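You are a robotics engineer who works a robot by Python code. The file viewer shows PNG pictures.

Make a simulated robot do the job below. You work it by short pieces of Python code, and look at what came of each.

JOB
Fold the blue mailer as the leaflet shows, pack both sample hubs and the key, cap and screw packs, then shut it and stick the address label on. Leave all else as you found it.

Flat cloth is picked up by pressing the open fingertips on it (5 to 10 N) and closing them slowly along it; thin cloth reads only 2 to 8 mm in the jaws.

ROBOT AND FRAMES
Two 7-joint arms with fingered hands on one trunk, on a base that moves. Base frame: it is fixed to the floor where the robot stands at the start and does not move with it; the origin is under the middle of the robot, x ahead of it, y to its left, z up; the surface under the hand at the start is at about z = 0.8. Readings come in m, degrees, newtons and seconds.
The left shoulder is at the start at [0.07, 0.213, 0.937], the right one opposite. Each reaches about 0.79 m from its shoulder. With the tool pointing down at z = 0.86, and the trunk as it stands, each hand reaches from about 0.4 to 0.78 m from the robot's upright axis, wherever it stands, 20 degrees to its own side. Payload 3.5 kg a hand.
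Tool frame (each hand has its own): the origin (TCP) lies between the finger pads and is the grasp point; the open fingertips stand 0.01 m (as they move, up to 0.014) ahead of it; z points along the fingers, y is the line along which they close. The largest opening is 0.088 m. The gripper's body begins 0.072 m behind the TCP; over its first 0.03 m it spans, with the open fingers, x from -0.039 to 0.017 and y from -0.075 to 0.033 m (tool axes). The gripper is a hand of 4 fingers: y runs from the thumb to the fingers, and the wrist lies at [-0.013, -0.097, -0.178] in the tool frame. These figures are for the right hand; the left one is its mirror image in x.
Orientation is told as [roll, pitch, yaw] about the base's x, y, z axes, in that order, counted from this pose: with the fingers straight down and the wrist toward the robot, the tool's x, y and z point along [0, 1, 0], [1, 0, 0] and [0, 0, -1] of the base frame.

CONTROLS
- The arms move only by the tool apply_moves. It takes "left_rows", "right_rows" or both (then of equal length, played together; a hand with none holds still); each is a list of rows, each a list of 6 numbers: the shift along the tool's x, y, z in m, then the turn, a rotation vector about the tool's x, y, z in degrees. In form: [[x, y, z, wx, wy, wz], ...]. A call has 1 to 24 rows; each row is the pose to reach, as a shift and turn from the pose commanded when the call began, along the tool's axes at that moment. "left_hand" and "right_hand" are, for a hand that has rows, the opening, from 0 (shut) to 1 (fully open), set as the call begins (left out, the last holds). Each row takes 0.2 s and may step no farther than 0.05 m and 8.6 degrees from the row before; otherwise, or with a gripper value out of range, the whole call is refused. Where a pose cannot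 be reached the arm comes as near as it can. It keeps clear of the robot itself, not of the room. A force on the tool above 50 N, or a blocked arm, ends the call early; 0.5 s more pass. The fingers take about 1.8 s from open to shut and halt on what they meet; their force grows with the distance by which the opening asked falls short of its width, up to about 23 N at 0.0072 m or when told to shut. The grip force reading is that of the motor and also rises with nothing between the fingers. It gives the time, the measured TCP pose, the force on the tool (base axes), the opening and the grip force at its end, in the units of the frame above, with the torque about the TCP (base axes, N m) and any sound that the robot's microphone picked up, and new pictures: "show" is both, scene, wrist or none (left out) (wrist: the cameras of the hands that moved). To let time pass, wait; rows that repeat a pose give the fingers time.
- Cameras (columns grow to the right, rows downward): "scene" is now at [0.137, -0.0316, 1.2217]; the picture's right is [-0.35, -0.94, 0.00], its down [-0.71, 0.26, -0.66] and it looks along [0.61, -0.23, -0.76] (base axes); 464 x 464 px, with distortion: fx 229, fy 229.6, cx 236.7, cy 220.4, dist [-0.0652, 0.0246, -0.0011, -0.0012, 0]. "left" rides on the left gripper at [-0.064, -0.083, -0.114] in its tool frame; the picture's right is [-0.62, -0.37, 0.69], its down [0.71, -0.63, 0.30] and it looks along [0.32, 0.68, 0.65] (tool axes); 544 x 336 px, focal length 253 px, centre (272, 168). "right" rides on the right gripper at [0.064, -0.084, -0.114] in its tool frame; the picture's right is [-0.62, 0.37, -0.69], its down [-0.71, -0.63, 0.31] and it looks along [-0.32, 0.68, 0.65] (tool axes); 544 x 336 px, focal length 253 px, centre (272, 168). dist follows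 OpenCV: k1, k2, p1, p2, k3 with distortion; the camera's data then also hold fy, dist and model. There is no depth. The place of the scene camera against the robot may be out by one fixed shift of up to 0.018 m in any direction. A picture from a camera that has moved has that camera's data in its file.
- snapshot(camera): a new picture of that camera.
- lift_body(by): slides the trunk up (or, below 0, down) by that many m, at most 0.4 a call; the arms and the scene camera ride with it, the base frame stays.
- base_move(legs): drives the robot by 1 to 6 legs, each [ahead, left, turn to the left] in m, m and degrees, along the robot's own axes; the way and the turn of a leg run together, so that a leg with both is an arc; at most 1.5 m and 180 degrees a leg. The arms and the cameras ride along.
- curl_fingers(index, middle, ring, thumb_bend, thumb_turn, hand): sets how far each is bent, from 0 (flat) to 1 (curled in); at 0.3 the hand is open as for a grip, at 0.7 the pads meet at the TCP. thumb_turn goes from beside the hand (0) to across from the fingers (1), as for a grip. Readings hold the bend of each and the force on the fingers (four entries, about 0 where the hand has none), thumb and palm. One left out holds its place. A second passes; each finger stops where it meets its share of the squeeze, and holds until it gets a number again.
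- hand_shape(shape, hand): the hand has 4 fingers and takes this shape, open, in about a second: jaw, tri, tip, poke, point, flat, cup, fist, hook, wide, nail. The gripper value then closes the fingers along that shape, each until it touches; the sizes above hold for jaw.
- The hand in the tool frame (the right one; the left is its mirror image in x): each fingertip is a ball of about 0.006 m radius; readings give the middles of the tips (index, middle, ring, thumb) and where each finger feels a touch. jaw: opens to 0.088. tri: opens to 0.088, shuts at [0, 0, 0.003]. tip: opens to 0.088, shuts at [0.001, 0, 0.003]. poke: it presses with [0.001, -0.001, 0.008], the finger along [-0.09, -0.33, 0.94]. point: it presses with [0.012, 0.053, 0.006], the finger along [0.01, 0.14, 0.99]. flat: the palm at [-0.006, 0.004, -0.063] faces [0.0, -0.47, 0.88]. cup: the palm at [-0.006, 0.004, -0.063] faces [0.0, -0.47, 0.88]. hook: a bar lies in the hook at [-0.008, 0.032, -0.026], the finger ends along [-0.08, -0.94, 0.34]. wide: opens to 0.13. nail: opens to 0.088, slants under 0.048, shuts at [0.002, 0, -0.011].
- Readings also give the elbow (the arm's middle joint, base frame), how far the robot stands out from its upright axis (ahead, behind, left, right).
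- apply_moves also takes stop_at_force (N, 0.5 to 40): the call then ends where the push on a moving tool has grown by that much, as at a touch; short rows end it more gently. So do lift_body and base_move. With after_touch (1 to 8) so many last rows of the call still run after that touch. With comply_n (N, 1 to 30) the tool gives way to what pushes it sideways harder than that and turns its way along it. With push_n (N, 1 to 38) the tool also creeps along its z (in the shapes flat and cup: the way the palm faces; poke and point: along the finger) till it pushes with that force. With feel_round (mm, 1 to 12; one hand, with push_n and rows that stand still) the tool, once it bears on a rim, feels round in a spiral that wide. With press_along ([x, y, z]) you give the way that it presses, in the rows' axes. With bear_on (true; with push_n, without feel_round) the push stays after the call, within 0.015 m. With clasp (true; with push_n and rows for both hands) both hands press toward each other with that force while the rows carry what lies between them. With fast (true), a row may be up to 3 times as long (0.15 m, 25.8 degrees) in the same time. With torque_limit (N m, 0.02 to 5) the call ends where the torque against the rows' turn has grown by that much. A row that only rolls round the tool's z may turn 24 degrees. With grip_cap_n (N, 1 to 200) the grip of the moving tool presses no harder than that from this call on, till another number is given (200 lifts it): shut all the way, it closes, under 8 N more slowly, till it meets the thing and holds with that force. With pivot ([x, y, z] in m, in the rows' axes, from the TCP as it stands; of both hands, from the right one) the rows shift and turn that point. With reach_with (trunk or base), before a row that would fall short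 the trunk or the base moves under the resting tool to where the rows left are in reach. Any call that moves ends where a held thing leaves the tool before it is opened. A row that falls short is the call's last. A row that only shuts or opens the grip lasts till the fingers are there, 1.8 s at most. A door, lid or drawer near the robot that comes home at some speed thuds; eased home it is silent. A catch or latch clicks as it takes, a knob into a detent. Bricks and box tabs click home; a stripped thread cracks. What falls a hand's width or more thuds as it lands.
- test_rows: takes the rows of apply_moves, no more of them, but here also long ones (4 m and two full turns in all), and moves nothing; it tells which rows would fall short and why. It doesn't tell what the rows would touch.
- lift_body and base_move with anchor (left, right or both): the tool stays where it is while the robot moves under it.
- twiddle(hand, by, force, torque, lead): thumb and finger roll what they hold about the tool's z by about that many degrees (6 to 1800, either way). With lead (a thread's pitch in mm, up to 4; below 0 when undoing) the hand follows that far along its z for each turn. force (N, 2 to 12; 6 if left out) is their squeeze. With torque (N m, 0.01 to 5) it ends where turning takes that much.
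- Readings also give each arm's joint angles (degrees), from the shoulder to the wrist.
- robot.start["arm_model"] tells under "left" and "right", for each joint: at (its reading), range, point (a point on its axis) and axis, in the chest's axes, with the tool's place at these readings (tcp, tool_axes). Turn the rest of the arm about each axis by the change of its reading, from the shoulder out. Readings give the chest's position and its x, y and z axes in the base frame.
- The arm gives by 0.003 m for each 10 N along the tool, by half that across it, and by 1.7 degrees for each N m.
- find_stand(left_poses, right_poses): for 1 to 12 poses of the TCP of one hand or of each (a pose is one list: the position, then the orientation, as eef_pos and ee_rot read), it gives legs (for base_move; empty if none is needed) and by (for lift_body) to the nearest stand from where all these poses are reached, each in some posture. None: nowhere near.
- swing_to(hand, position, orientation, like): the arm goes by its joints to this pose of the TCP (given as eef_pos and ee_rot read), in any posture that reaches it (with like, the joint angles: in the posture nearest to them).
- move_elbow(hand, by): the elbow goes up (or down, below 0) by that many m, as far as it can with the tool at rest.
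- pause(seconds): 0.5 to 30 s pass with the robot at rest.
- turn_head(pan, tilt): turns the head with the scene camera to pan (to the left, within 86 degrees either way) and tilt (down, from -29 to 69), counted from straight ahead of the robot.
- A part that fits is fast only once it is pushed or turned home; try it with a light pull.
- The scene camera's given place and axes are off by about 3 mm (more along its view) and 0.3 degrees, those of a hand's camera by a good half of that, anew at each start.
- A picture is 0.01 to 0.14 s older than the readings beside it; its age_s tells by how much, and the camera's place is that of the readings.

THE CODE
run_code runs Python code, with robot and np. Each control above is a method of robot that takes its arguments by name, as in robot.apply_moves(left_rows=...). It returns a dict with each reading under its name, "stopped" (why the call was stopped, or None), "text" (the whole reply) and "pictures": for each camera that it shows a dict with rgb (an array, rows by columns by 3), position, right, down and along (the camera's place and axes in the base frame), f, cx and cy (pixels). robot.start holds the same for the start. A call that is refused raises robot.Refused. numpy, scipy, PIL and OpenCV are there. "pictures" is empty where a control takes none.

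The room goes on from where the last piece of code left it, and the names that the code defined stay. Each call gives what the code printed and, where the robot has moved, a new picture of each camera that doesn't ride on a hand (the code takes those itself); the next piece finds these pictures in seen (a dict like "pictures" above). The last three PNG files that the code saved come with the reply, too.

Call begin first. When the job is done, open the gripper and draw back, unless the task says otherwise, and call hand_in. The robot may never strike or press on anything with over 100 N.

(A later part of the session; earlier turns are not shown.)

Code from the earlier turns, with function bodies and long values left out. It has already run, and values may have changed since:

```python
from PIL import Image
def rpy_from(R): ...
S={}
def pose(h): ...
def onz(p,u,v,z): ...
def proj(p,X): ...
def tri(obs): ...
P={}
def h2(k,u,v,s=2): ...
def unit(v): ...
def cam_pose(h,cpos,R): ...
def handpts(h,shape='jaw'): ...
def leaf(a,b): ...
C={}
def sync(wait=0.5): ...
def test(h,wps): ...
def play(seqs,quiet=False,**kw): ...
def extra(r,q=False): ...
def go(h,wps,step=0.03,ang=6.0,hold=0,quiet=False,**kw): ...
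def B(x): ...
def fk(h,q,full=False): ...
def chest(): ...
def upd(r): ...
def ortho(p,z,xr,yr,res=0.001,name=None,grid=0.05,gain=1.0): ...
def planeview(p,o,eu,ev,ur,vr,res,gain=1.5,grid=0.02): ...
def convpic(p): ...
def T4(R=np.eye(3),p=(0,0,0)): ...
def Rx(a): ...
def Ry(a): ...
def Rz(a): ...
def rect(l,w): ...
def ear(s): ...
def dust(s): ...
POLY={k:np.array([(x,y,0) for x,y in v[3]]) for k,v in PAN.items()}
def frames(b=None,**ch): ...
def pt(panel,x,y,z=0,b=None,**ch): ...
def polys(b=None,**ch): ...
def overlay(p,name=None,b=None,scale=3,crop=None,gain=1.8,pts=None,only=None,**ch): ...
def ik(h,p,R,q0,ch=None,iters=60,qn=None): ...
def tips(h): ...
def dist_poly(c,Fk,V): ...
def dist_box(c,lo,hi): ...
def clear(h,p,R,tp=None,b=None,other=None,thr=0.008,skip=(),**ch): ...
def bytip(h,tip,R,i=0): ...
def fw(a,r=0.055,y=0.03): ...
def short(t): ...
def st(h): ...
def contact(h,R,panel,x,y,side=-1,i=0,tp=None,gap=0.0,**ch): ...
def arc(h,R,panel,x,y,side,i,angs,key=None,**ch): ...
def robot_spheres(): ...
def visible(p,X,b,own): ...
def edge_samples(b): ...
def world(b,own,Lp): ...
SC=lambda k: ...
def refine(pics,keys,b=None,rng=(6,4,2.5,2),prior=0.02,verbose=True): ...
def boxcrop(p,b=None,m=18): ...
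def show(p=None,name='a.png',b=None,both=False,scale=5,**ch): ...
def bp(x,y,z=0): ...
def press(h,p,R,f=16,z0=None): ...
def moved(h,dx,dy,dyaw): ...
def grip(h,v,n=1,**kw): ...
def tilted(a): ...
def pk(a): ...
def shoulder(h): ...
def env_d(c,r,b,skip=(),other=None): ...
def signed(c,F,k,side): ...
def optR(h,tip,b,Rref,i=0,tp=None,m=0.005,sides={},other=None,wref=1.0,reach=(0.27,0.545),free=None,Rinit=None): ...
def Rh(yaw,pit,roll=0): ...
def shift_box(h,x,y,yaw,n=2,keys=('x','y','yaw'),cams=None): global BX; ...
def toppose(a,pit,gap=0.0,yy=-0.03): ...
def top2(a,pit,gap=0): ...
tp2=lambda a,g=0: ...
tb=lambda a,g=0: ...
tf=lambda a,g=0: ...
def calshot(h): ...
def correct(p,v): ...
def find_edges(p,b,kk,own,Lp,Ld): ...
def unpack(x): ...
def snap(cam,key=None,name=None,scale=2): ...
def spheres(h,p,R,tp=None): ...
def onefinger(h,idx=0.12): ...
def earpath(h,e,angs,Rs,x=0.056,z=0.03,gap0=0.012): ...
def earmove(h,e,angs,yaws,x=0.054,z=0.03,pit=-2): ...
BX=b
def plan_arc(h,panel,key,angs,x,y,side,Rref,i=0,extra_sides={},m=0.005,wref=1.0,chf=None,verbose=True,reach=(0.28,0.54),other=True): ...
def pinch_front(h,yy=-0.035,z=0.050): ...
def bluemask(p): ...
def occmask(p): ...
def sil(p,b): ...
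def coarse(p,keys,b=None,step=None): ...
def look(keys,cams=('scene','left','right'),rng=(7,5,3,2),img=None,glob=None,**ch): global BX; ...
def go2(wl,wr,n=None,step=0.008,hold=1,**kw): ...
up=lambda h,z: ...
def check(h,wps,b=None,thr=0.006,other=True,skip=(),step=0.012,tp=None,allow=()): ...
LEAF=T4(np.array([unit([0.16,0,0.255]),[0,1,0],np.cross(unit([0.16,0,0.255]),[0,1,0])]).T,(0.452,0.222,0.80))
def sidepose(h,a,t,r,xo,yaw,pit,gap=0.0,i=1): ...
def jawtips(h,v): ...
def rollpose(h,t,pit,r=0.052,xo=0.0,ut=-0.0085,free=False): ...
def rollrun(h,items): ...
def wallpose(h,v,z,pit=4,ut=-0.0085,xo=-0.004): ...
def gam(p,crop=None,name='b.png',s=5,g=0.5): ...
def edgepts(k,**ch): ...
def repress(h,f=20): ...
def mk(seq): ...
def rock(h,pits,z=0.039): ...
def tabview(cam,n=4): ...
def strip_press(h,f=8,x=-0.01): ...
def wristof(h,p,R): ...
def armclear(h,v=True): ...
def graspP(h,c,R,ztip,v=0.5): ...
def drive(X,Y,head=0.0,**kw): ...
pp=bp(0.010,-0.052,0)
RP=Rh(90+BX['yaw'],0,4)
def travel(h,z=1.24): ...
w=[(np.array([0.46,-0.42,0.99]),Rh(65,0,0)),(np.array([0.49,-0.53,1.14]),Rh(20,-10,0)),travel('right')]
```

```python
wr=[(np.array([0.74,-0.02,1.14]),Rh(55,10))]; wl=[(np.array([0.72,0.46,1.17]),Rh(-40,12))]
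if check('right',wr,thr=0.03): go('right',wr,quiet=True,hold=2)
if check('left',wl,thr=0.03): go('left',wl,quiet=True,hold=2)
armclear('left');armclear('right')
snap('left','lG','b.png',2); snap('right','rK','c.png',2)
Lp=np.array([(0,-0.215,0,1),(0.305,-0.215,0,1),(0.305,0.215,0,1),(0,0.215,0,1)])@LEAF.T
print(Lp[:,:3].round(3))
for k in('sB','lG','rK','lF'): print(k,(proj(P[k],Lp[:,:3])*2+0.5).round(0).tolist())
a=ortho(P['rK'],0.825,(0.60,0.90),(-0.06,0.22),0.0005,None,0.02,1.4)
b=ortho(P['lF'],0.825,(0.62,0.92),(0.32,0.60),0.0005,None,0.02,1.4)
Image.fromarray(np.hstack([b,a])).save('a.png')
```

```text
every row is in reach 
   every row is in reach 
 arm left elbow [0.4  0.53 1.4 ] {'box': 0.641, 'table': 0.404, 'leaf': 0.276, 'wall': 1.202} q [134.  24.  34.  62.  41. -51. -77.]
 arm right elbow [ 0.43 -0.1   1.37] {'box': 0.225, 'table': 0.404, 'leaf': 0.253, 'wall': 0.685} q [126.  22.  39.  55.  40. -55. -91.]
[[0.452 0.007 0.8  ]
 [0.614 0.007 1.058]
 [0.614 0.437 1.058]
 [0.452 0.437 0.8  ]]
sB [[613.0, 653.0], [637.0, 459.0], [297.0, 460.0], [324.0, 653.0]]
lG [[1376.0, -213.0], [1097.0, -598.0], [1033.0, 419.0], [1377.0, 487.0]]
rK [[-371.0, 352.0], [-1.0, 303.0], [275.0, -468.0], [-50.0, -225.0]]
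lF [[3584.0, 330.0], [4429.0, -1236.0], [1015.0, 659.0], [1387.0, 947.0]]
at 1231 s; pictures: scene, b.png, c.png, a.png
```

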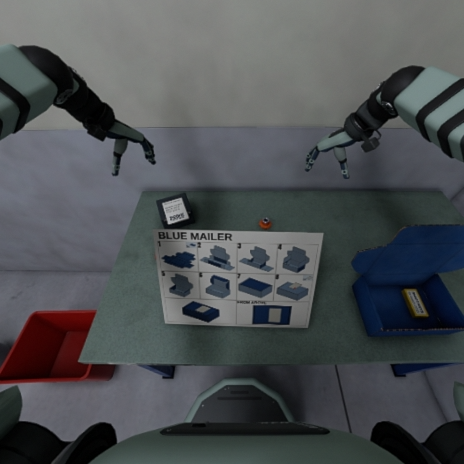

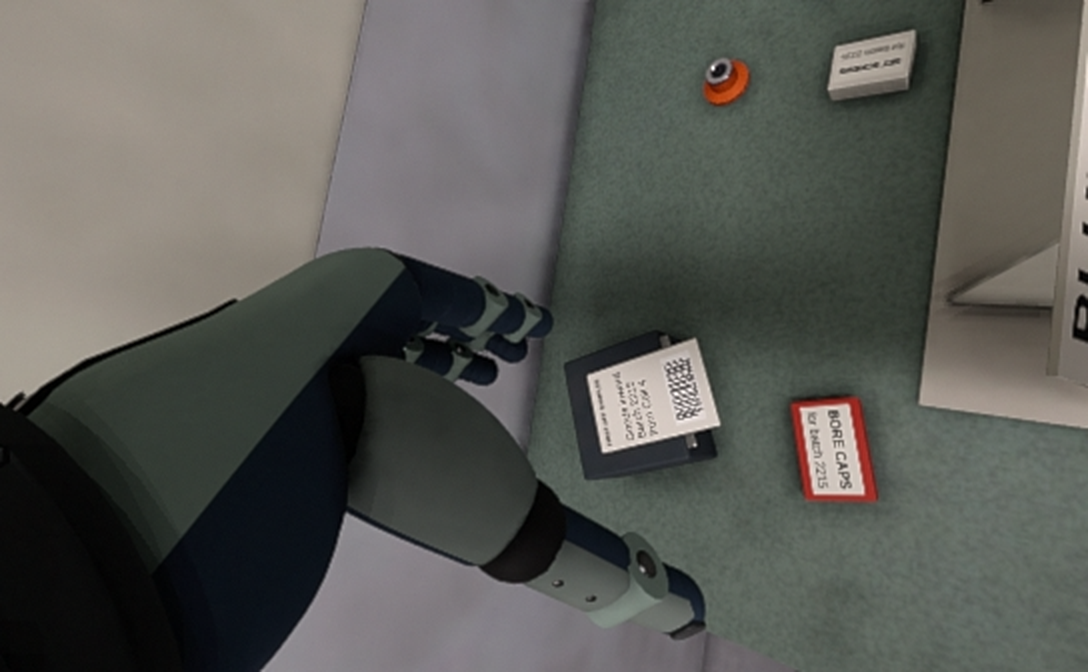

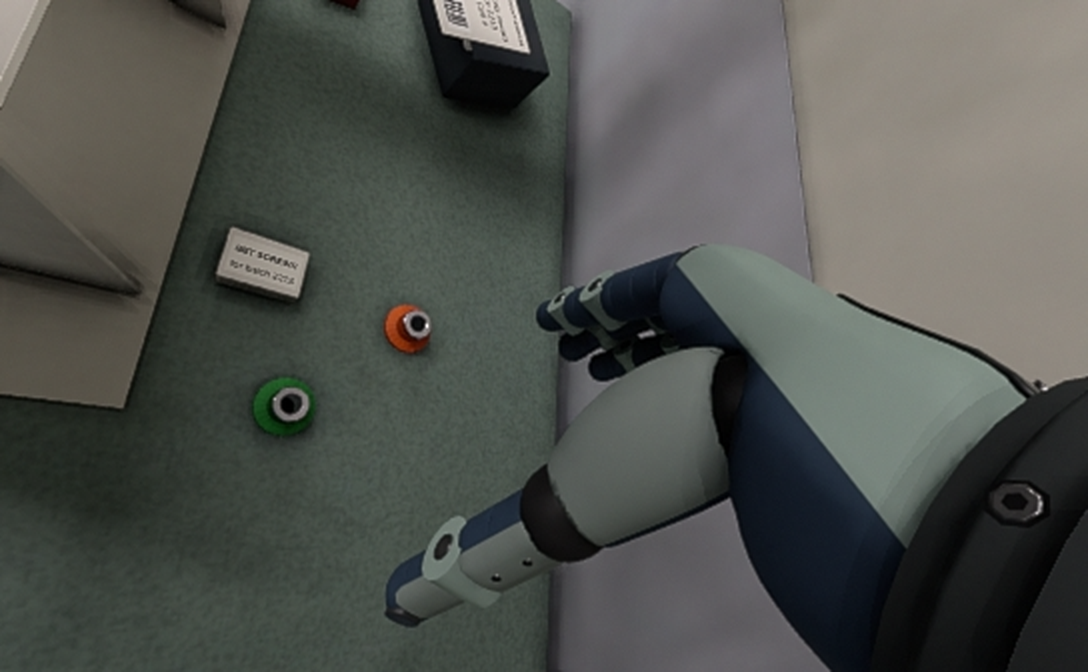

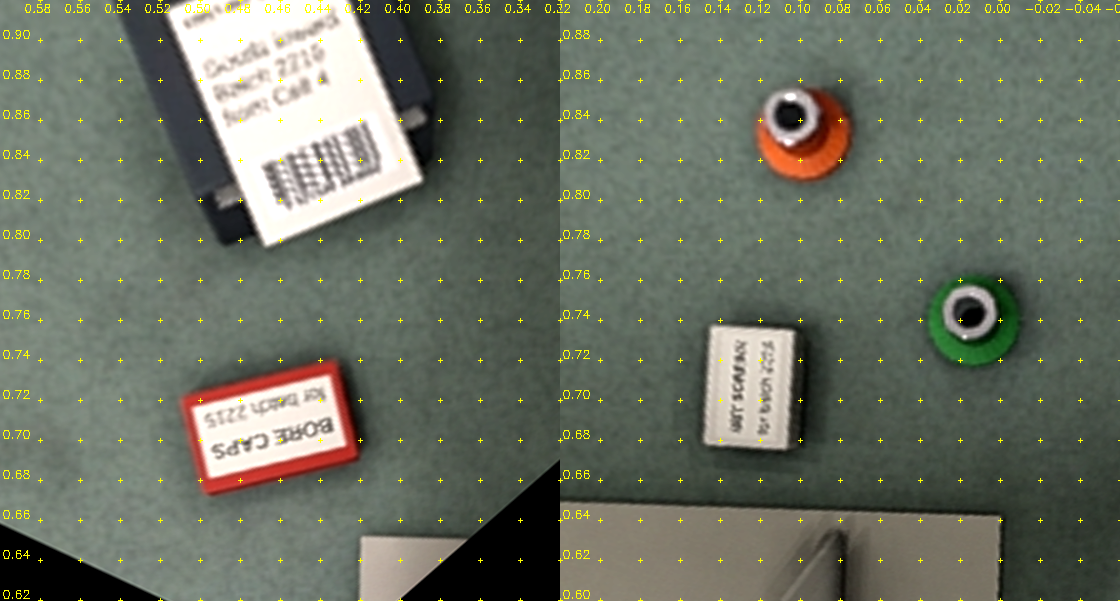

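```python
def T(name,*obs):
    X,e=tri([h2(*o) for o in obs]); print(name,X.round(4),np.round(np.array(e)*1000,1)); return X
T('leaf TL',('sB',307,459),('lG',1056,378),('lF',1016,557))
T('leaf TR',('sB',646,466),('sA',206,351),('lE',834,598))
T('leaf BR',('sB',617,655),('sA',270,534)); print(onz(*h2('sB',331,645),0.803),onz(*h2('sB',617,655),0.803))
W=[T('white',('rK',*a),('lG',*b)) for a,b in[((231,228),(911,72)),((309,251),(829,87)),((298,299),(836,45)),((216,275),(916,31))]]
HO=T('orange',('rK',418,324),('lG',719,69),('rJ',46,371),('lE',790,552))
HG=T('green',('rK',290,404),('rJ',26,541),('lE',932,584))
Rd=[T('red',('lF',*a),('lG',*b)) for a,b in[((897,472),(791,402)),((963,512),(858,398)),((903,587),(878,501)),((844,544),(805,501))]]
Lb=[T('label',('lF',*a),('lG',*b),('sB',*c)) for a,b,c in[((739,327),(587,373),(362,395)),((858,366),(696,338),(378,437)),((819,446),(720,424),(336,449)),((708,393),(603,454),(324,405))]]
print(np.mean(W,0),np.mean(Rd,0))
print(onz(*h2('lG',920,404),0.804),onz(*h2('rK',124,408),0.804))
```

```text
leaf TL [0.6216 0.4187 1.0601] [ 8.4 12.9 20.5]
leaf TR [0.5965 0.002  1.0664] [0.6 0.2 0.5]
leaf BR [0.4452 0.006  0.8131] [0.3 0.3]
[0.4628 0.4281 0.803 ] [0.4475 0.0031 0.803 ]
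white [0.6773 0.1477 0.8229] [1.4 1.4]
white [0.7367 0.1463 0.8247] [0.5 0.5]
white [0.7356 0.1032 0.8208] [0.6 0.6]
white [0.6758 0.108  0.8186] [0.5 0.5]
orange [0.8408 0.1018 0.8282] [1.6 0.5 1.9 2. ]
green [0.7439 0.0136 0.8263] [1.5 2.4 1.1]
red [0.7394 0.4336 0.826 ] [0.1 0.1]
red [0.6938 0.4221 0.802 ] [0.1 0.1]
red [0.6761 0.5042 0.7776] [1. 1.]
red [0.728  0.5179 0.7829] [0.5 0.5]
label [0.9112 0.4341 0.8849] [1.  0.6 0.7]
label [0.8095 0.3901 0.8757] [1.2 0.8 0.4]
label [0.7781 0.4604 0.8801] [1.5 0.9 1. ]
label [0.8813 0.5038 0.886 ] [2.2 2.6 0.9]
[0.7063 0.1263 0.8218] [0.7093 0.4695 0.7971]
[0.6519 0.4212 0.804 ] [0.6425 0.0018 0.804 ]
at 1231 s; pictures: none, as the robot has not moved
```

```python
bl=np.array([0.4585,0.430,0.801]);br=np.array([0.4425,0.004,0.801]);tr=np.array([0.5975,0.000,1.066])
ey=unit(bl-br);ex=unit(tr-br);ex=unit(ex-ey*(ex@ey)); LEAF=np.eye(4);LEAF[:3,0]=ex;LEAF[:3,1]=ey;LEAF[:3,2]=np.cross(ex,ey);LEAF[:3,3]=(bl+br)/2+ex*0.002
Lp=np.array([(0,-0.215,0,1),(0.305,-0.215,0,1),(0.305,0.215,0,1),(0,0.215,0,1)])@LEAF.T;print(Lp[:,:3].round(3))
for k in('sB','lG','lF'): print(k,(proj(P[k],Lp[:,:3])*2+0.5).round(0).tolist())
print('bin',onz(*h2('sB',222,760),0.0),onz(*h2('sB',175,757),0.2),onz(*h2('sB',0,762),0.2),'leg',onz(*h2('sB',337,757),0.0),onz(*h2('sB',797,752),0.0))
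for yaw,roll in((0,-12),(5,-15),(-5,-10)):
    R=Rh(yaw,0,roll);p=graspP('left',(0.706,0.465),R,0.813);print(yaw,roll,wristof('left',p,R).round(3),clear('left',p,R,thr=0.07,skip=['table']),((jawtips('left',0.6)@R.T)[:,2]*1000).round(1))
```

```text
[[ 0.443  0.002  0.803]
 [ 0.597 -0.004  1.066]
 [ 0.613  0.426  1.066]
 [ 0.46   0.432  0.803]]
sB [[618.0, 658.0], [650.0, 466.0], [304.0, 457.0], [328.0, 647.0]]
lG [[1404.0, -234.0], [1165.0, -698.0], [1041.0, 385.0], [1355.0, 475.0]]
lF [[3871.0, 334.0], [6533.0, -2041.0], [1042.0, 648.0], [1379.0, 924.0]]
bin [0.3751 0.9217 0.    ] [0.3644 0.9456 0.2   ] [0.3547 1.3654 0.2   ] leg [0.3871 0.5998 0.    ] [ 0.3875 -0.6947  0.    ]
0 -12 [0.609 0.514 0.987] leaflet:cam 38,wrist 54 [-1.7 -4.9 -4.8 -1.7]
5 -15 [0.605 0.515 0.984] leaflet:cam 40,wrist 54 [-1.4 -5.3 -6.  -1.7]
-5 -10 [0.613 0.516 0.989] leaflet:cam 36,wrist 57 [-1.9 -4.6 -4.  -1.8]
at 1231 s; pictures: none, as the robot has not moved
```

```python
go('right',(np.array([0.72,-0.05,1.20]),Rh(35,0)),quiet=True)
drive(0.11,0.33,0)
RR_=Rh(8,0,-13); pg=graspP('left',(0.706,0.465),RR_,0.8135)
w=[(pg+[0.02,0.05,0.25],Rh(0,0,-10)),(pg+[0.0,0.02,0.16],RR_),(pg+[0,0,0.10],RR_)]
if check('left',w,thr=0.03):
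    for x in w:
        go('left',x,quiet=True,hold=1,step=0.02)
        if armclear('left')<0.03: break
    p=snap('left','lH','b.png',2)
    ortho(p,0.825,(0.64,0.80),(0.39,0.55),0.00025,'a.png',0.02,1.3)
```

```text
drive None [0.11  0.331 1.229] 0.1 
   near [0.706 0.485 0.976] leaflet:cam 22
   near [0.706 0.481 0.966] leaflet:cam 12
   near [0.706 0.478 0.956] leaflet:cam 2
   near [0.706 0.475 0.946] leaflet:cam -7
   near [0.706 0.471 0.936] leaflet:cam -14
   near [0.706 0.468 0.926] leaflet:cam -12
   near [0.706 0.465 0.916] leaflet:cam -7
   every row is in reach COLLISION
at 1238 s; pictures: scene
```

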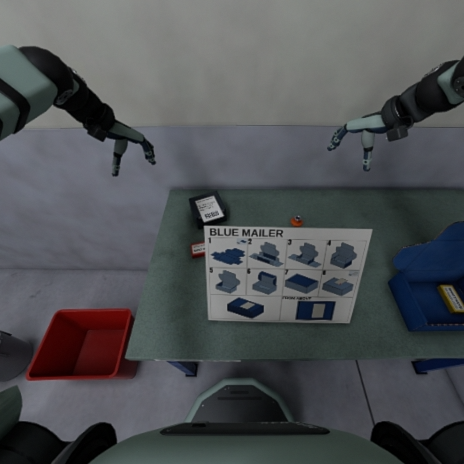

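```python
for nm,a,b in[('hFR',(730,305),(565,357)),('hFL',(682,402),(585,478)),('hNR',(822,330),(655,331)),('hNL',(775,449),(690,465))]:
    print(nm,onz(*h2('lF',*a),0.88).round(3),onz(*h2('lG',*b),0.88).round(3))
Lb=np.array(Lb); lc=Lb.mean(0); lx=unit((Lb[0]+Lb[3]-Lb[1]-Lb[2])*[1,1,0]); print(lc,lx,np.degrees(np.arctan2(lx[1],lx[0])))
LF=np.eye(4);LF[:3,0]=lx;LF[:3,1]=np.cross([0,0,1],lx);LF[:3,3]=lc
def extra_d(c,r):
    q=(c-LF[:3,3])@LF[:3,:3]
    return {'label':dist_box(q,(-0.056,-0.04,-0.006),(0.056,0.04,0.005))-r,'holder':dist_box(q,(-0.032,-0.058,-0.09),(0.075,0.058,0.003))-r}
_clear0=clear if '_clear0' not in globals() else _clear0
def clear(h,p,R,tp=None,b=None,other=None,thr=0.008,skip=(),**ch):
    o=_clear0(h,p,R,tp=tp,b=b,other=other,thr=thr,skip=skip,**ch); out=[o] if o else []
    c,r,nm=spheres(h,p,R,tp)
    for k,d in extra_d(c,r).items():
        if k in skip or d.min()>=thr: continue
        out.append('%s:%s %.0f'%(k,nm[int(d.argmin())],d.min()*1000))
    return ' | '.join(out)
grip('left',0.85,3)
w=[(pg+[0.0,0.10,0.27],Rh(0,0,-10)),(pg+[-0.005,0.10,0.12],RR_),(pg+[-0.005,0.08,0.04],RR_),(pg+[-0.003,0.0,0.032],RR_),(pg,RR_)]
ok=check('left',w,thr=0.025,skip=['table'])
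```

```text
hFR [0.942 0.425 0.88 ] [0.943 0.42  0.88 ]
hFL [0.898 0.531 0.88 ] [0.899 0.533 0.88 ]
hNR [0.853 0.385 0.88 ] [0.847 0.388 0.88 ]
hNL [0.799 0.489 0.88 ] [0.799 0.499 0.88 ]
[0.845  0.4471 0.8817] [0.9199 0.3922 0.    ] 23.092194495817495
   near [0.703 0.488 0.851] leaflet:cam 23
   near [0.703 0.465 0.848] leaflet:cam 25
   every row is in reach
at 1242 s; pictures: scene
```

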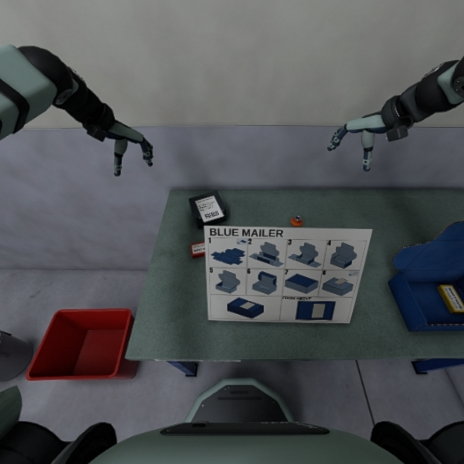

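```python
for x in w[:3]:
    go('left',x,quiet=True,hold=1,step=0.02)
    if armclear('left')<0.03: break
p=snap('left','lH','b.png',2)
ortho(p,0.825,(0.64,0.80),(0.39,0.55),0.00025,'a.png',0.02,1.3)
for z in(0.815,0.82,0.825,0.83): pass
```

```text
arm left elbow [0.37 0.73 1.36] {'box': 0.719, 'table': 0.409, 'leaf': 0.222, 'wall': 1.33} q [129.  42.  46.  94.  40.  -4. -33.]
 arm left elbow [0.4  0.73 1.29] {'box': 0.676, 'table': 0.26, 'leaf': 0.14, 'wall': 1.33} q [109.  42.  43.  94.  26.  14. -28.]
 arm left elbow [0.43 0.7  1.23] {'box': 0.648, 'table': 0.18, 'leaf': 0.114, 'wall': 1.329} q [ 95.  36.  44.  86.  18.  19. -30.]
at 1249 s; pictures: scene, b.png, a.png
```

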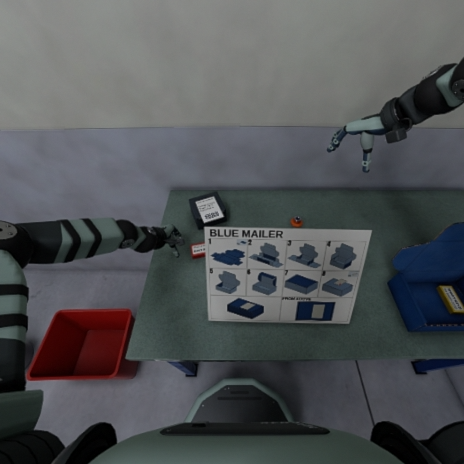

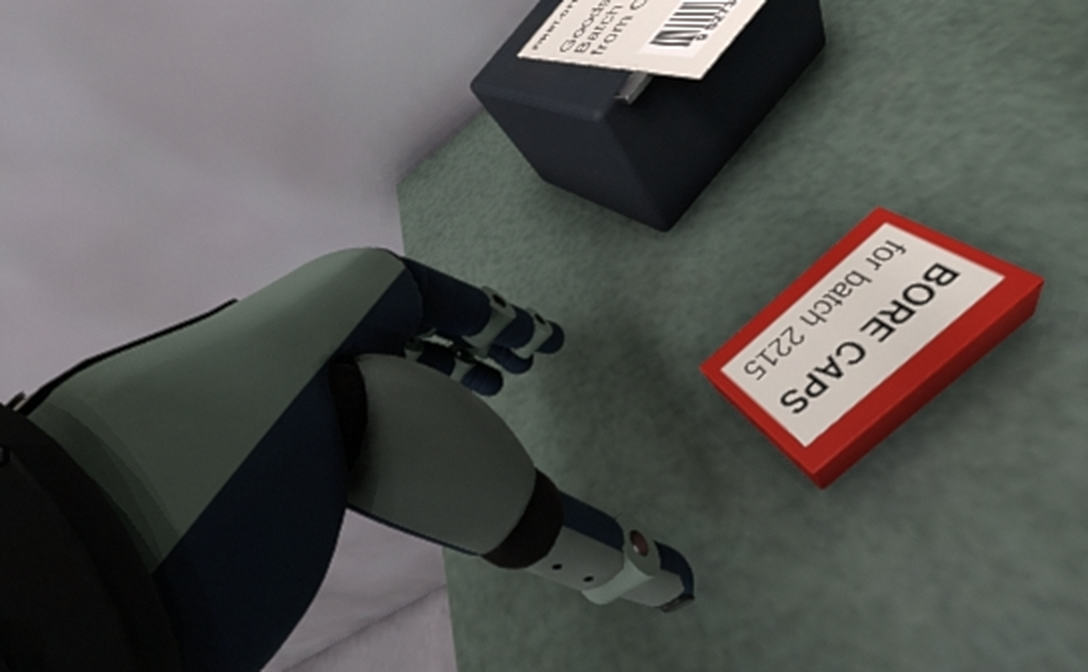

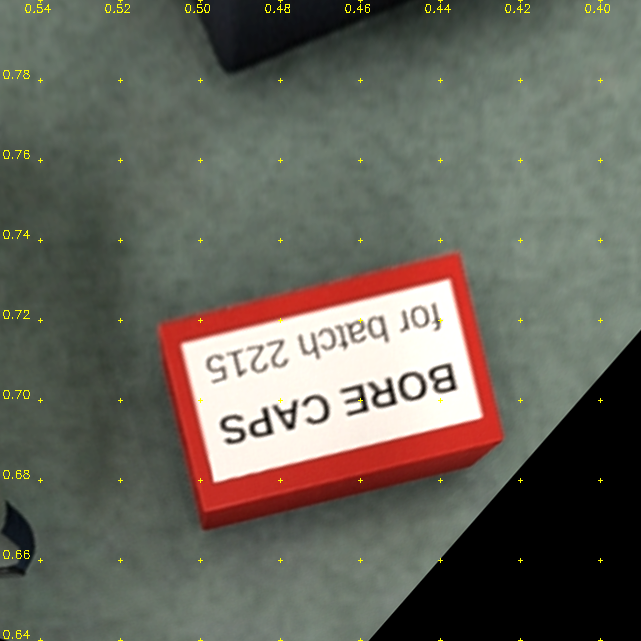

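```python
RR_=Rh(12,0,-11); pg=graspP('left',(0.7048,0.4665),RR_,0.8135)
w=[(pg+[0.0,0.0,0.030],RR_),(pg,RR_)]
if check('left',w,thr=0.02,skip=['table']):
    go('left',w[0],step=0.012,quiet=True,hold=1); armclear('left')
    r=go('left',w[1],step=0.008,hold=1,stop_at_force=6)
    grip('left',0.0,5,grip_cap_n=12); st('left')
    go('left',up('left',0.025),step=0.006,quiet=True,hold=1); st('left')
    snap('left','lI','b.png',2)
    if S['left_finger_gap']>0.035:
        w=[(pg+[-0.005,0.09,0.035],RR_),(pg+[-0.005,0.10,0.13],RR_),(pg+[0.0,0.10,0.30],Rh(5,0,-8)),(pg+[0.0,0.09,0.40],Rh(0,-10,-5))]
        if check('left',w,thr=0.02,skip=['table']):
            for x in w: go('left',x,quiet=True,step=0.02); armclear('left')
        st('left'); snap('left','lJ','c.png',2)
```

```text
every row is in reach 
 arm left elbow [0.46 0.64 1.22] {'box': 0.556, 'table': 0.172, 'leaf': 0.024, 'wall': 1.289} q [ 92.  23.  49.  82.  29.  26. -17.]
t=1253.2 stop=None
 left p=[0.7067 0.468  0.8172] rot=[-11.1   0.1  11.9] F=[ 0.04 -0.2  -0.5 ] gap=0.0789 gf=0.0 err=[1.6 1.9 1. ] 0.2
left p [0.7062 0.4676 0.8172] rot [-11.2  -0.1  12.1] F [0.87 0.26 1.1 ] T [ 0.05 -0.02 -0.01] ff [0.0, 8.5, 1.4, 0.0, 9.5, 0.0] gap 0.0488
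left p [0.7057 0.4678 0.8408] rot [-11.1   0.   11.9] F [ 0.21 -0.06 -0.6 ] T [-0.   -0.03  0.  ] ff [0.0, 8.7, 1.2, 0.0, 10.2, 0.0] gap 0.0485
   every row is in reach 
 arm left elbow [0.43 0.7  1.24] {'box': 0.646, 'table': 0.179, 'leaf': 0.112, 'wall': 1.33} q [ 97.  36.  43.  87.  22.  22. -25.]
 arm left elbow [0.4  0.73 1.3 ] {'box': 0.666, 'table': 0.273, 'leaf': 0.132, 'wall': 1.33} q [111.  41.  45.  96.  33.  17. -23.]
 arm left elbow [0.37 0.72 1.38] {'box': 0.718, 'table': 0.409, 'leaf': 0.238, 'wall': 1.33} q [132.  40.  49.  93.  49.  -3. -28.]
 arm left elbow [0.34 0.72 1.41] {'box': 0.742, 'table': 0.409, 'leaf': 0.303, 'wall': 1.33} q [142.  40.  52.  95.  52.  -3. -32.]
left p [0.7062 0.5581 1.2175] rot [ -5.3 -10.1   1. ] F [ 0.02 -0.71 -0.6 ] T [ 0.02  0.01 -0.01] ff [0.1, 8.4, 1.5, 0.0, 10.1, 0.0] gap 0.0485
at 1265 s; pictures: scene, b.png, c.png
```

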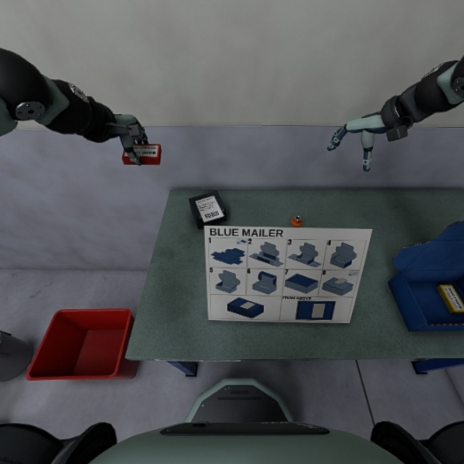

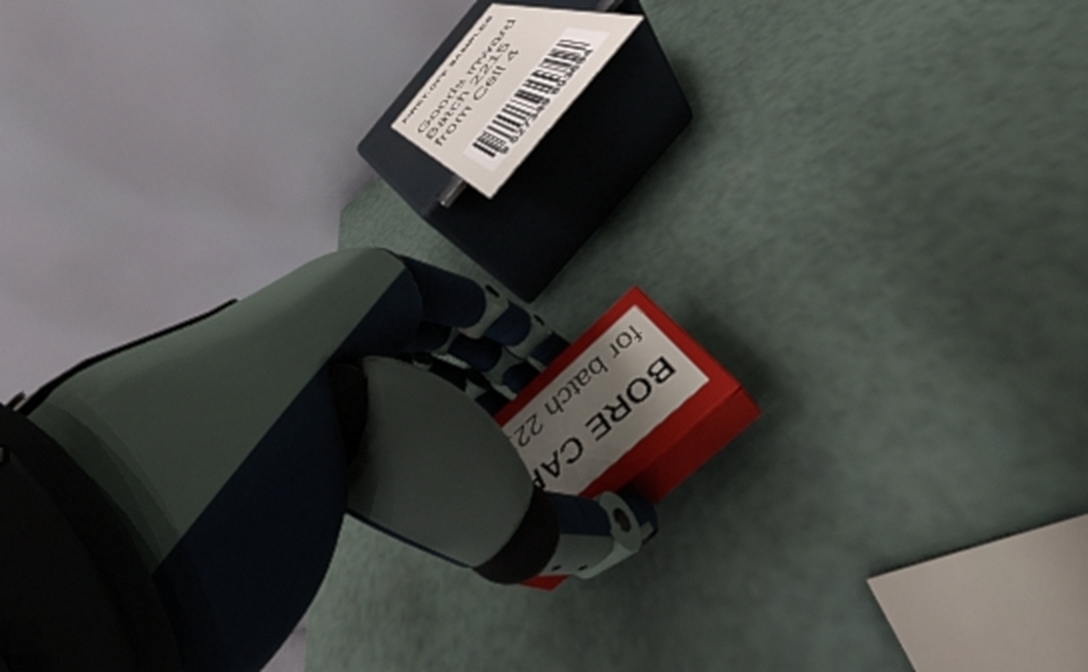

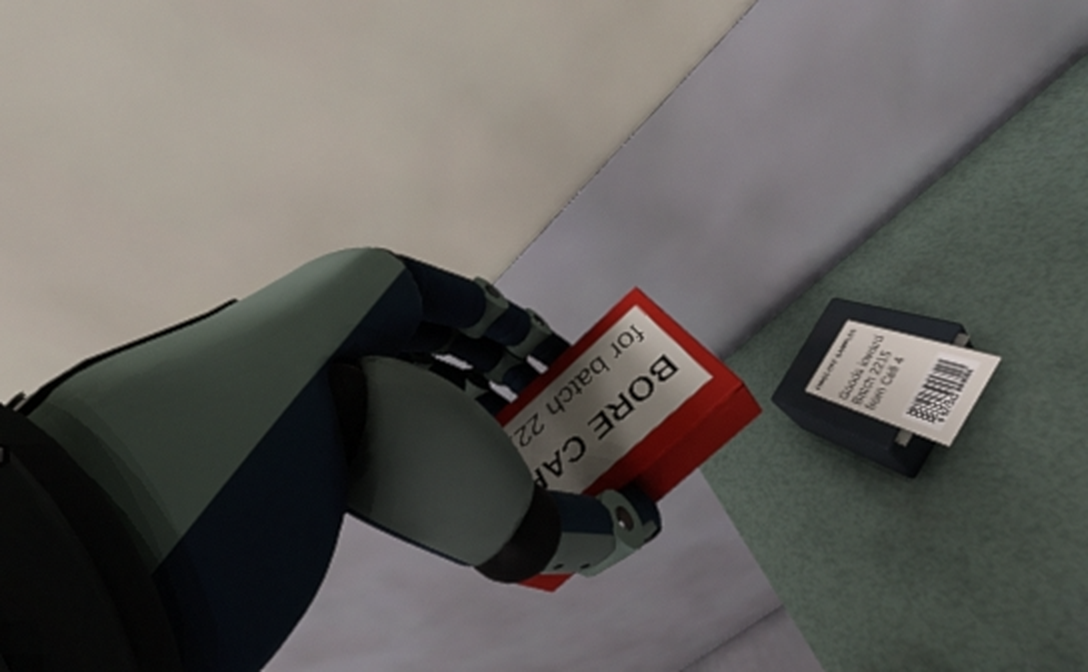

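```python
for h in('left','right'):
    w_=wristof(h,*pose(h));e=np.array(S[h+'_elbow']);print(np.linalg.norm(e-shoulder(h)),np.linalg.norm(e-w_))
LPOLY=np.array([(0,-0.215,0),(0.305,-0.215,0),(0.305,0.215,0),(0,0.215,0)])
def swivel(h,sh,w,phi,a=0.292,b=0.282):
    d=np.linalg.norm(w-sh);u=(w-sh)/d;x=(d*d+a*a-b*b)/(2*d);r=np.sqrt(max(a*a-x*x,0))
    upv=unit(np.array([0,0,1.])-u*u[2]);out=np.cross(u,upv)*(1 if h=='right' else -1)
    return sh+u*x+r*(np.cos(np.radians(phi))*upv+np.sin(np.radians(phi))*out)
def armd(sh,e,w):
    c=np.vstack([w+(e-w)*np.linspace(0,1,14)[:,None],e+(sh-e)*np.linspace(0,1,10)[:,None]]);r=np.r_[np.linspace(0.04,0.05,14),np.full(10,0.055)]
    F=frames();return round(float((dist_poly(c,LEAF,LPOLY)-r).min()),3),round(float(min((dist_poly(c,F[k],POLY[k])-r).min() for k in('tuck','lid','dL'))),3)
for X,Y,hd in((0.14,0.05,30),(0.14,0.0,30),(0.15,-0.05,40),(0.14,0.10,30),(0.15,0.02,45)):
    sh=np.array([X,Y,1.22])+Rz(hd)@[0.068,-0.213,0]
    for yaw,pit,roll in((90,0,0),(98,-5,8)):
        R=Rh(yaw,pit,roll);p=graspP('right',(0.7063,0.1263),R,0.813);w_=wristof('right',p,R)
        print(X,Y,hd,yaw,sh.round(2),round(np.linalg.norm(w_-sh),3),[armd(sh,swivel('right',sh,w_,ph_),w_) for ph_ in(10,35,60)])
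```

```text
0.2997810125236971 0.2770265975136879
0.295619047540432 0.284297461804988
0.14 0.05 30 90 [ 0.31 -0.1   1.22] 0.489 [(0.029, 0.12), (0.031, 0.091), (0.034, 0.032)]
0.14 0.05 30 98 [ 0.31 -0.1   1.22] 0.525 [(0.032, 0.114), (0.038, 0.075), (0.043, 0.025)]
0.14 0.0 30 90 [ 0.31 -0.15  1.22] 0.504 [(0.023, 0.112), (0.031, 0.078), (0.037, 0.024)]
0.14 0.0 30 98 [ 0.31 -0.15  1.22] 0.539 [(0.026, 0.098), (0.037, 0.058), (0.045, 0.016)]
0.15 -0.05 40 90 [ 0.34 -0.17  1.22] 0.484 [(0.037, 0.119), (0.046, 0.082), (0.052, 0.029)]
0.15 -0.05 40 98 [ 0.34 -0.17  1.22] 0.518 [(0.048, 0.1), (0.06, 0.061), (0.069, 0.017)]
0.14 0.1 30 90 [ 0.31 -0.05  1.22] 0.478 [(0.032, 0.126), (0.03, 0.101), (0.028, 0.04)]
0.14 0.1 30 98 [ 0.31 -0.05  1.22] 0.516 [(0.036, 0.123), (0.036, 0.089), (0.037, 0.037)]
0.15 0.02 45 90 [ 0.35 -0.08  1.22] 0.448 [(0.049, 0.133), (0.05, 0.107), (0.051, 0.041)]
0.15 0.02 45 98 [ 0.35 -0.08  1.22] 0.484 [(0.062, 0.137), (0.066, 0.091), (0.068, 0.032)]
at 1265 s; pictures: none, as the robot has not moved
```

```python
drive(0.12,0.03,0)
drive(0.135,0.02,42)
armclear('right');armclear('left');print(shoulder('right'),C['right'][0],rpy_from(C['right'][1]))
RW=Rh(93,-3,6); pg=graspP('right',(0.7063,0.1263),RW,0.8135)
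w=[(pg+[0.05,0.0,0.28],RW),(pg+[0.03,0,0.16],RW),(pg+[0.01,0,0.08],RW)]
if check('right',w,thr=0.03):
    for x in w:
        go('right',x,quiet=True,hold=1,step=0.02,right_hand=0.78)
        if armclear('right')<0.03: break
    p=snap('right','rL','b.png',2)
    ortho(p,0.822,(0.64,0.80),(0.04,0.20),0.00025,'a.png',0.02,1.3)
```

```text
drive None [0.121 0.024 1.23 ] 0.1 
drive None [0.131 0.023 1.23 ] 41.5 
 arm right elbow [ 0.57 -0.09  1.39] {'box': 0.223, 'table': 0.375, 'leaf': 0.245, 'wall': 0.693} q [135.  38.  50.  73.  48. -35. -77.]
 arm left elbow [0.05 0.46 1.41] {'box': 0.592, 'table': 0.477, 'leaf': 0.394, 'wall': 1.012} q [142.  40.  52.  95.  52.  -3. -32.]
[ 0.3231 -0.0917  1.2295] [0.7502 0.2269 1.1996] [ 0.2 -0.1 76.6]
   every row is in reach 
 arm right elbow [ 0.59 -0.17  1.33] {'box': 0.168, 'table': 0.375, 'leaf': 0.212, 'wall': 0.615} q [132.  56.  41.  80.  40. -45. -99.]
 arm right elbow [ 0.6  -0.17  1.28] {'box': 0.126, 'table': 0.3, 'leaf': 0.129, 'wall': 0.615} q [ 115.   61.   44.   86.   28.  -33. -100.]
 arm right elbow [ 0.61 -0.17  1.25] {'box': 0.094, 'table': 0.22, 'leaf': 0.084, 'wall': 0.615} q [ 103.   60.   43.   86.   16.  -27. -100.]
at 1277 s; pictures: scene, b.png, a.png
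```

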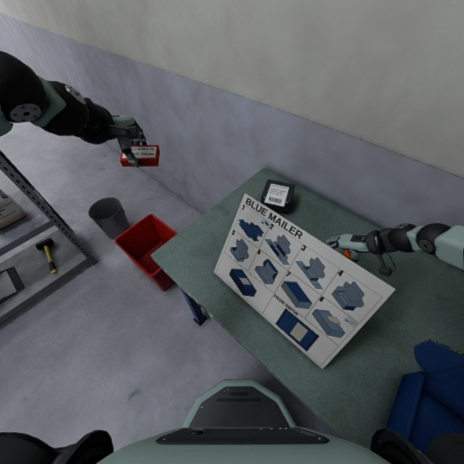

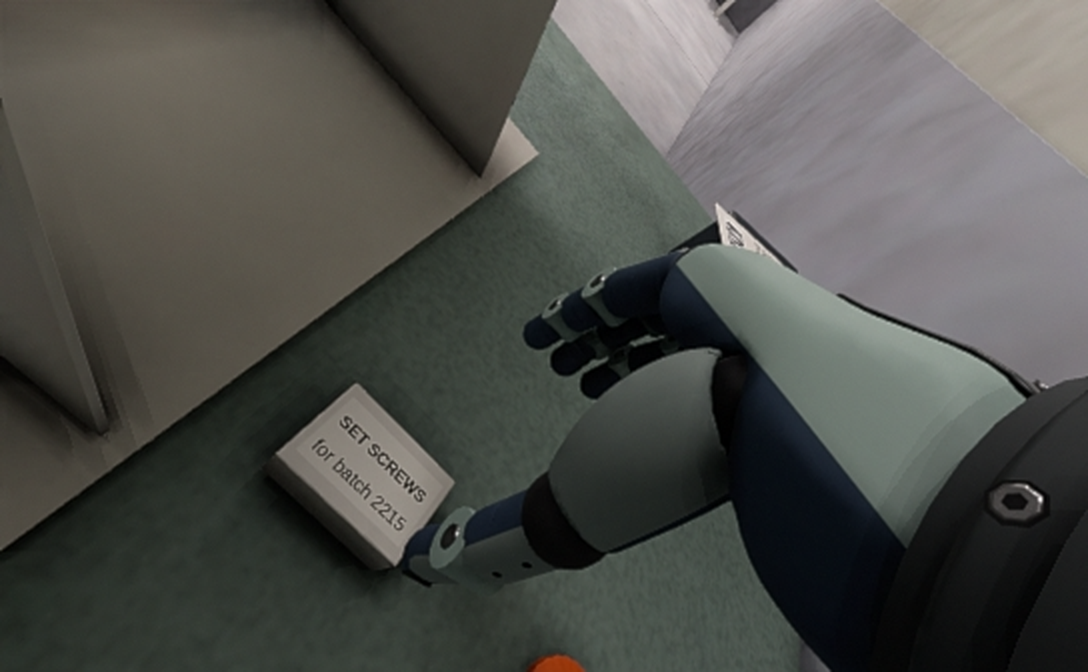

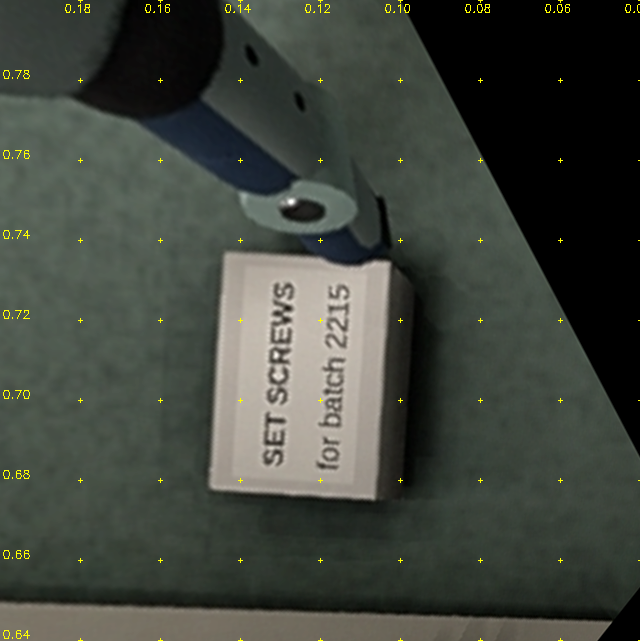

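```python
RW=Rh(88,-2,5); pg=graspP('right',(0.7055,0.125),RW,0.8135)
w=[(pg+[0,0,0.035],RW),(pg,RW)]
if check('right',w,thr=0.03,skip=['table']):
    go('right',w[0],step=0.012,quiet=True,hold=1); d=armclear('right')
    if d>0.035:
        r=go('right',w[1],step=0.008,hold=1,stop_at_force=6); armclear('right')
        grip('right',0.0,5,grip_cap_n=12); st('right')
        go('right',up('right',0.025),step=0.006,quiet=True,hold=1); st('right')
        snap('right','rM','b.png',2)
        if S['right_finger_gap']>0.03:
            w=[(pg+[0.02,0,0.10],RW),(pg+[0.04,0,0.22],RW),(pg+[0.05,0.03,0.38],Rh(65,-5,3))]
            if check('right',w,thr=0.03,skip=['table']):
                for x in w: go('right',x,quiet=True,step=0.02); armclear('right')
            st('right');st('left')
```

```text
every row is in reach 
 arm right elbow [ 0.61 -0.16  1.22] {'box': 0.07, 'table': 0.178, 'leaf': 0.056, 'wall': 0.625} q [ 96.  59.  43.  87.  10. -19. -98.]
t=1280.3 stop=None
 right p=[0.703  0.1264 0.8159] rot=[ 5.3 -2.  87.9] F=[-0.11  0.59  1.4 ] gap=0.071 gf=0.1 err=[-1.7  1.2 -0.3] 0.3
 arm right elbow [ 0.61 -0.15  1.21] {'box': 0.064, 'table': 0.142, 'leaf': 0.051, 'wall': 0.635} q [ 89.  56.  43.  82.   4. -19. -97.]
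right p [0.7033 0.1261 0.8159] rot [ 5.3 -2.  87.9] F [-0.06 -0.21 -0.3 ] T [0.02 0.   0.02] ff [7.0, 4.1, 1.1, 0.0, 12.2, 0.0] gap 0.0331
right p [0.7021 0.1256 0.8412] rot [ 5.2 -2.2 88. ] F [-0.62  0.6  -0.1 ] T [0.02 0.01 0.03] ff [6.9, 4.3, 1.7, 0.0, 12.8, 0.0] gap 0.0331
   every row is in reach 
 arm right elbow [ 0.6  -0.18  1.26] {'box': 0.098, 'table': 0.241, 'leaf': 0.088, 'wall': 0.605} q [109.  61.  41.  89.  19. -24. -96.]
 arm right elbow [ 0.59 -0.18  1.3 ] {'box': 0.142, 'table': 0.362, 'leaf': 0.166, 'wall': 0.605} q [127.  61.  42.  88.  36. -33. -95.]
 arm right elbow [ 0.57 -0.18  1.37] {'box': 0.196, 'table': 0.371, 'leaf': 0.251, 'wall': 0.605} q [144.  55.  50.  89.  52. -24. -70.]
right p [0.754  0.1562 1.1976] rot [ 3.4 -5.  64.8] F [ 0.07 -0.39  0.1 ] T [ 0.05  0.02 -0.02] ff [7.0, 4.1, 2.1, 0.0, 13.1, 0.0] gap 0.032
left p [0.4288 0.5855 1.2162] rot [-5.2 -9.9 42.2] F [0.49 0.09 0.4 ] T [-0.02 -0.   -0.01] ff [0.0, 9.0, 1.2, 0.0, 10.2, 0.0] gap 0.0483
at 1290 s; pictures: scene, b.png
```

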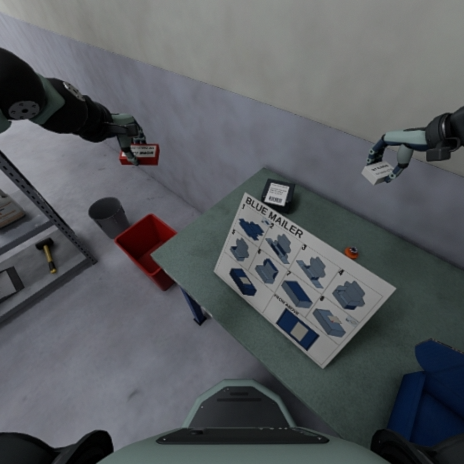

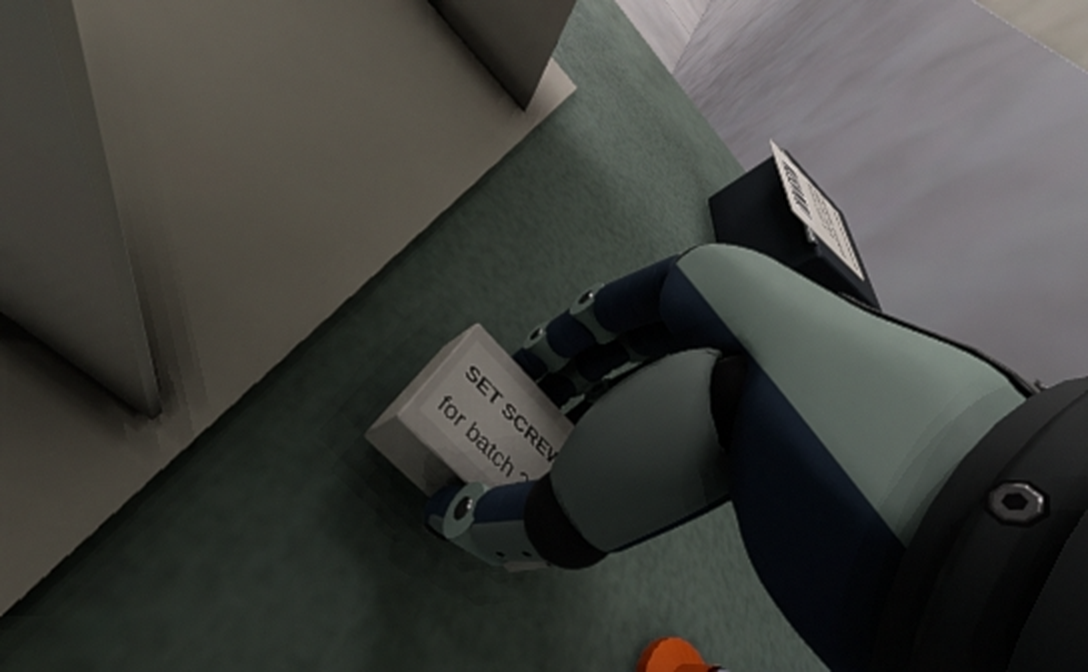

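```python
drive(0.0,0.0,0)
drive(-0.03,-0.235,0)
r=upd(robot.turn_head(pan=-5,tilt=56)); sync()
armclear('right');armclear('left');print(C['right'][0],C['left'][0])
RP=Rh(82,0,0)
w=[(np.array([0.48,-0.50,1.08]),Rh(40,-5,0)),(np.array([0.47,-0.38,0.98]),Rh(70,0,0)),(bp(0.0,-0.0,0.125),RP)]
if check('right',w,thr=0.02):
    for x in w: go('right',x,quiet=True); armclear('right')
    sync(); look(['x','y','yaw','back','lid'],cams=('scene','right'))
    for yaw in(80,85,90):
      for x in(0.02,0.03): print(yaw,x,clear('right',bp(x,0.004,0.016),Rh(yaw,-2,0),thr=0.015,tp=jawtips('right',0.55),skip=['table','base']))
    ortho(P['last_right'],0.824,(0.40,0.60),(-0.41,-0.16),0.0004,'c.png',0.02,1.5)
```

```text
drive None [ 0.004 -0.003  1.226] -0.2 
drive None [-0.03  -0.235  1.226] -0.1 
 arm right elbow [ 0.16 -0.68  1.37] {'box': 0.347, 'table': 0.476, 'leaf': 0.654, 'wall': 0.105} q [144.  55.  50.  89.  52. -24. -70.]
 arm left elbow [0.2  0.15 1.4 ] {'box': 0.333, 'table': 0.475, 'leaf': 0.3, 'wall': 0.763} q [142.  40.  52.  94.  53.  -4. -32.]
[ 0.523  -0.5472  1.1971] [ 0.5657 -0.0098  1.2154]
   every row is in reach 
 arm right elbow [ 0.15 -0.7   1.32] {'box': 0.272, 'table': 0.404, 'leaf': 0.592, 'wall': 0.085} q [136.  64.  46. 107.  39. -15. -80.]
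 arm right elbow [ 0.25 -0.63  1.31] {'box': 0.137, 'table': 0.311, 'leaf': 0.456, 'wall': 0.155} q [115.  43.  47. 101.  24. -20. -94.]
 arm right elbow [ 0.31 -0.55  1.27] {'box': 0.052, 'table': 0.258, 'leaf': 0.348, 'wall': 0.235} q [102.  23.  51.  82.  19. -25. -99.]
fit: x=0.4955 y=-0.2847 yaw=0.8(0.1) back=83.7(0.7) lid=2.1(1.0) | n 660 med 0.64
80 0.02 
80 0.03 back:ring 12,ring_tip 14 | lid:palm 15
85 0.02 
85 0.03 lid:flange 15
90 0.02 
90 0.03 lid:flange 10,wrist 12 | dR:wrist 13
at 1303 s; pictures: scene, a.png, b.png, c.png
```

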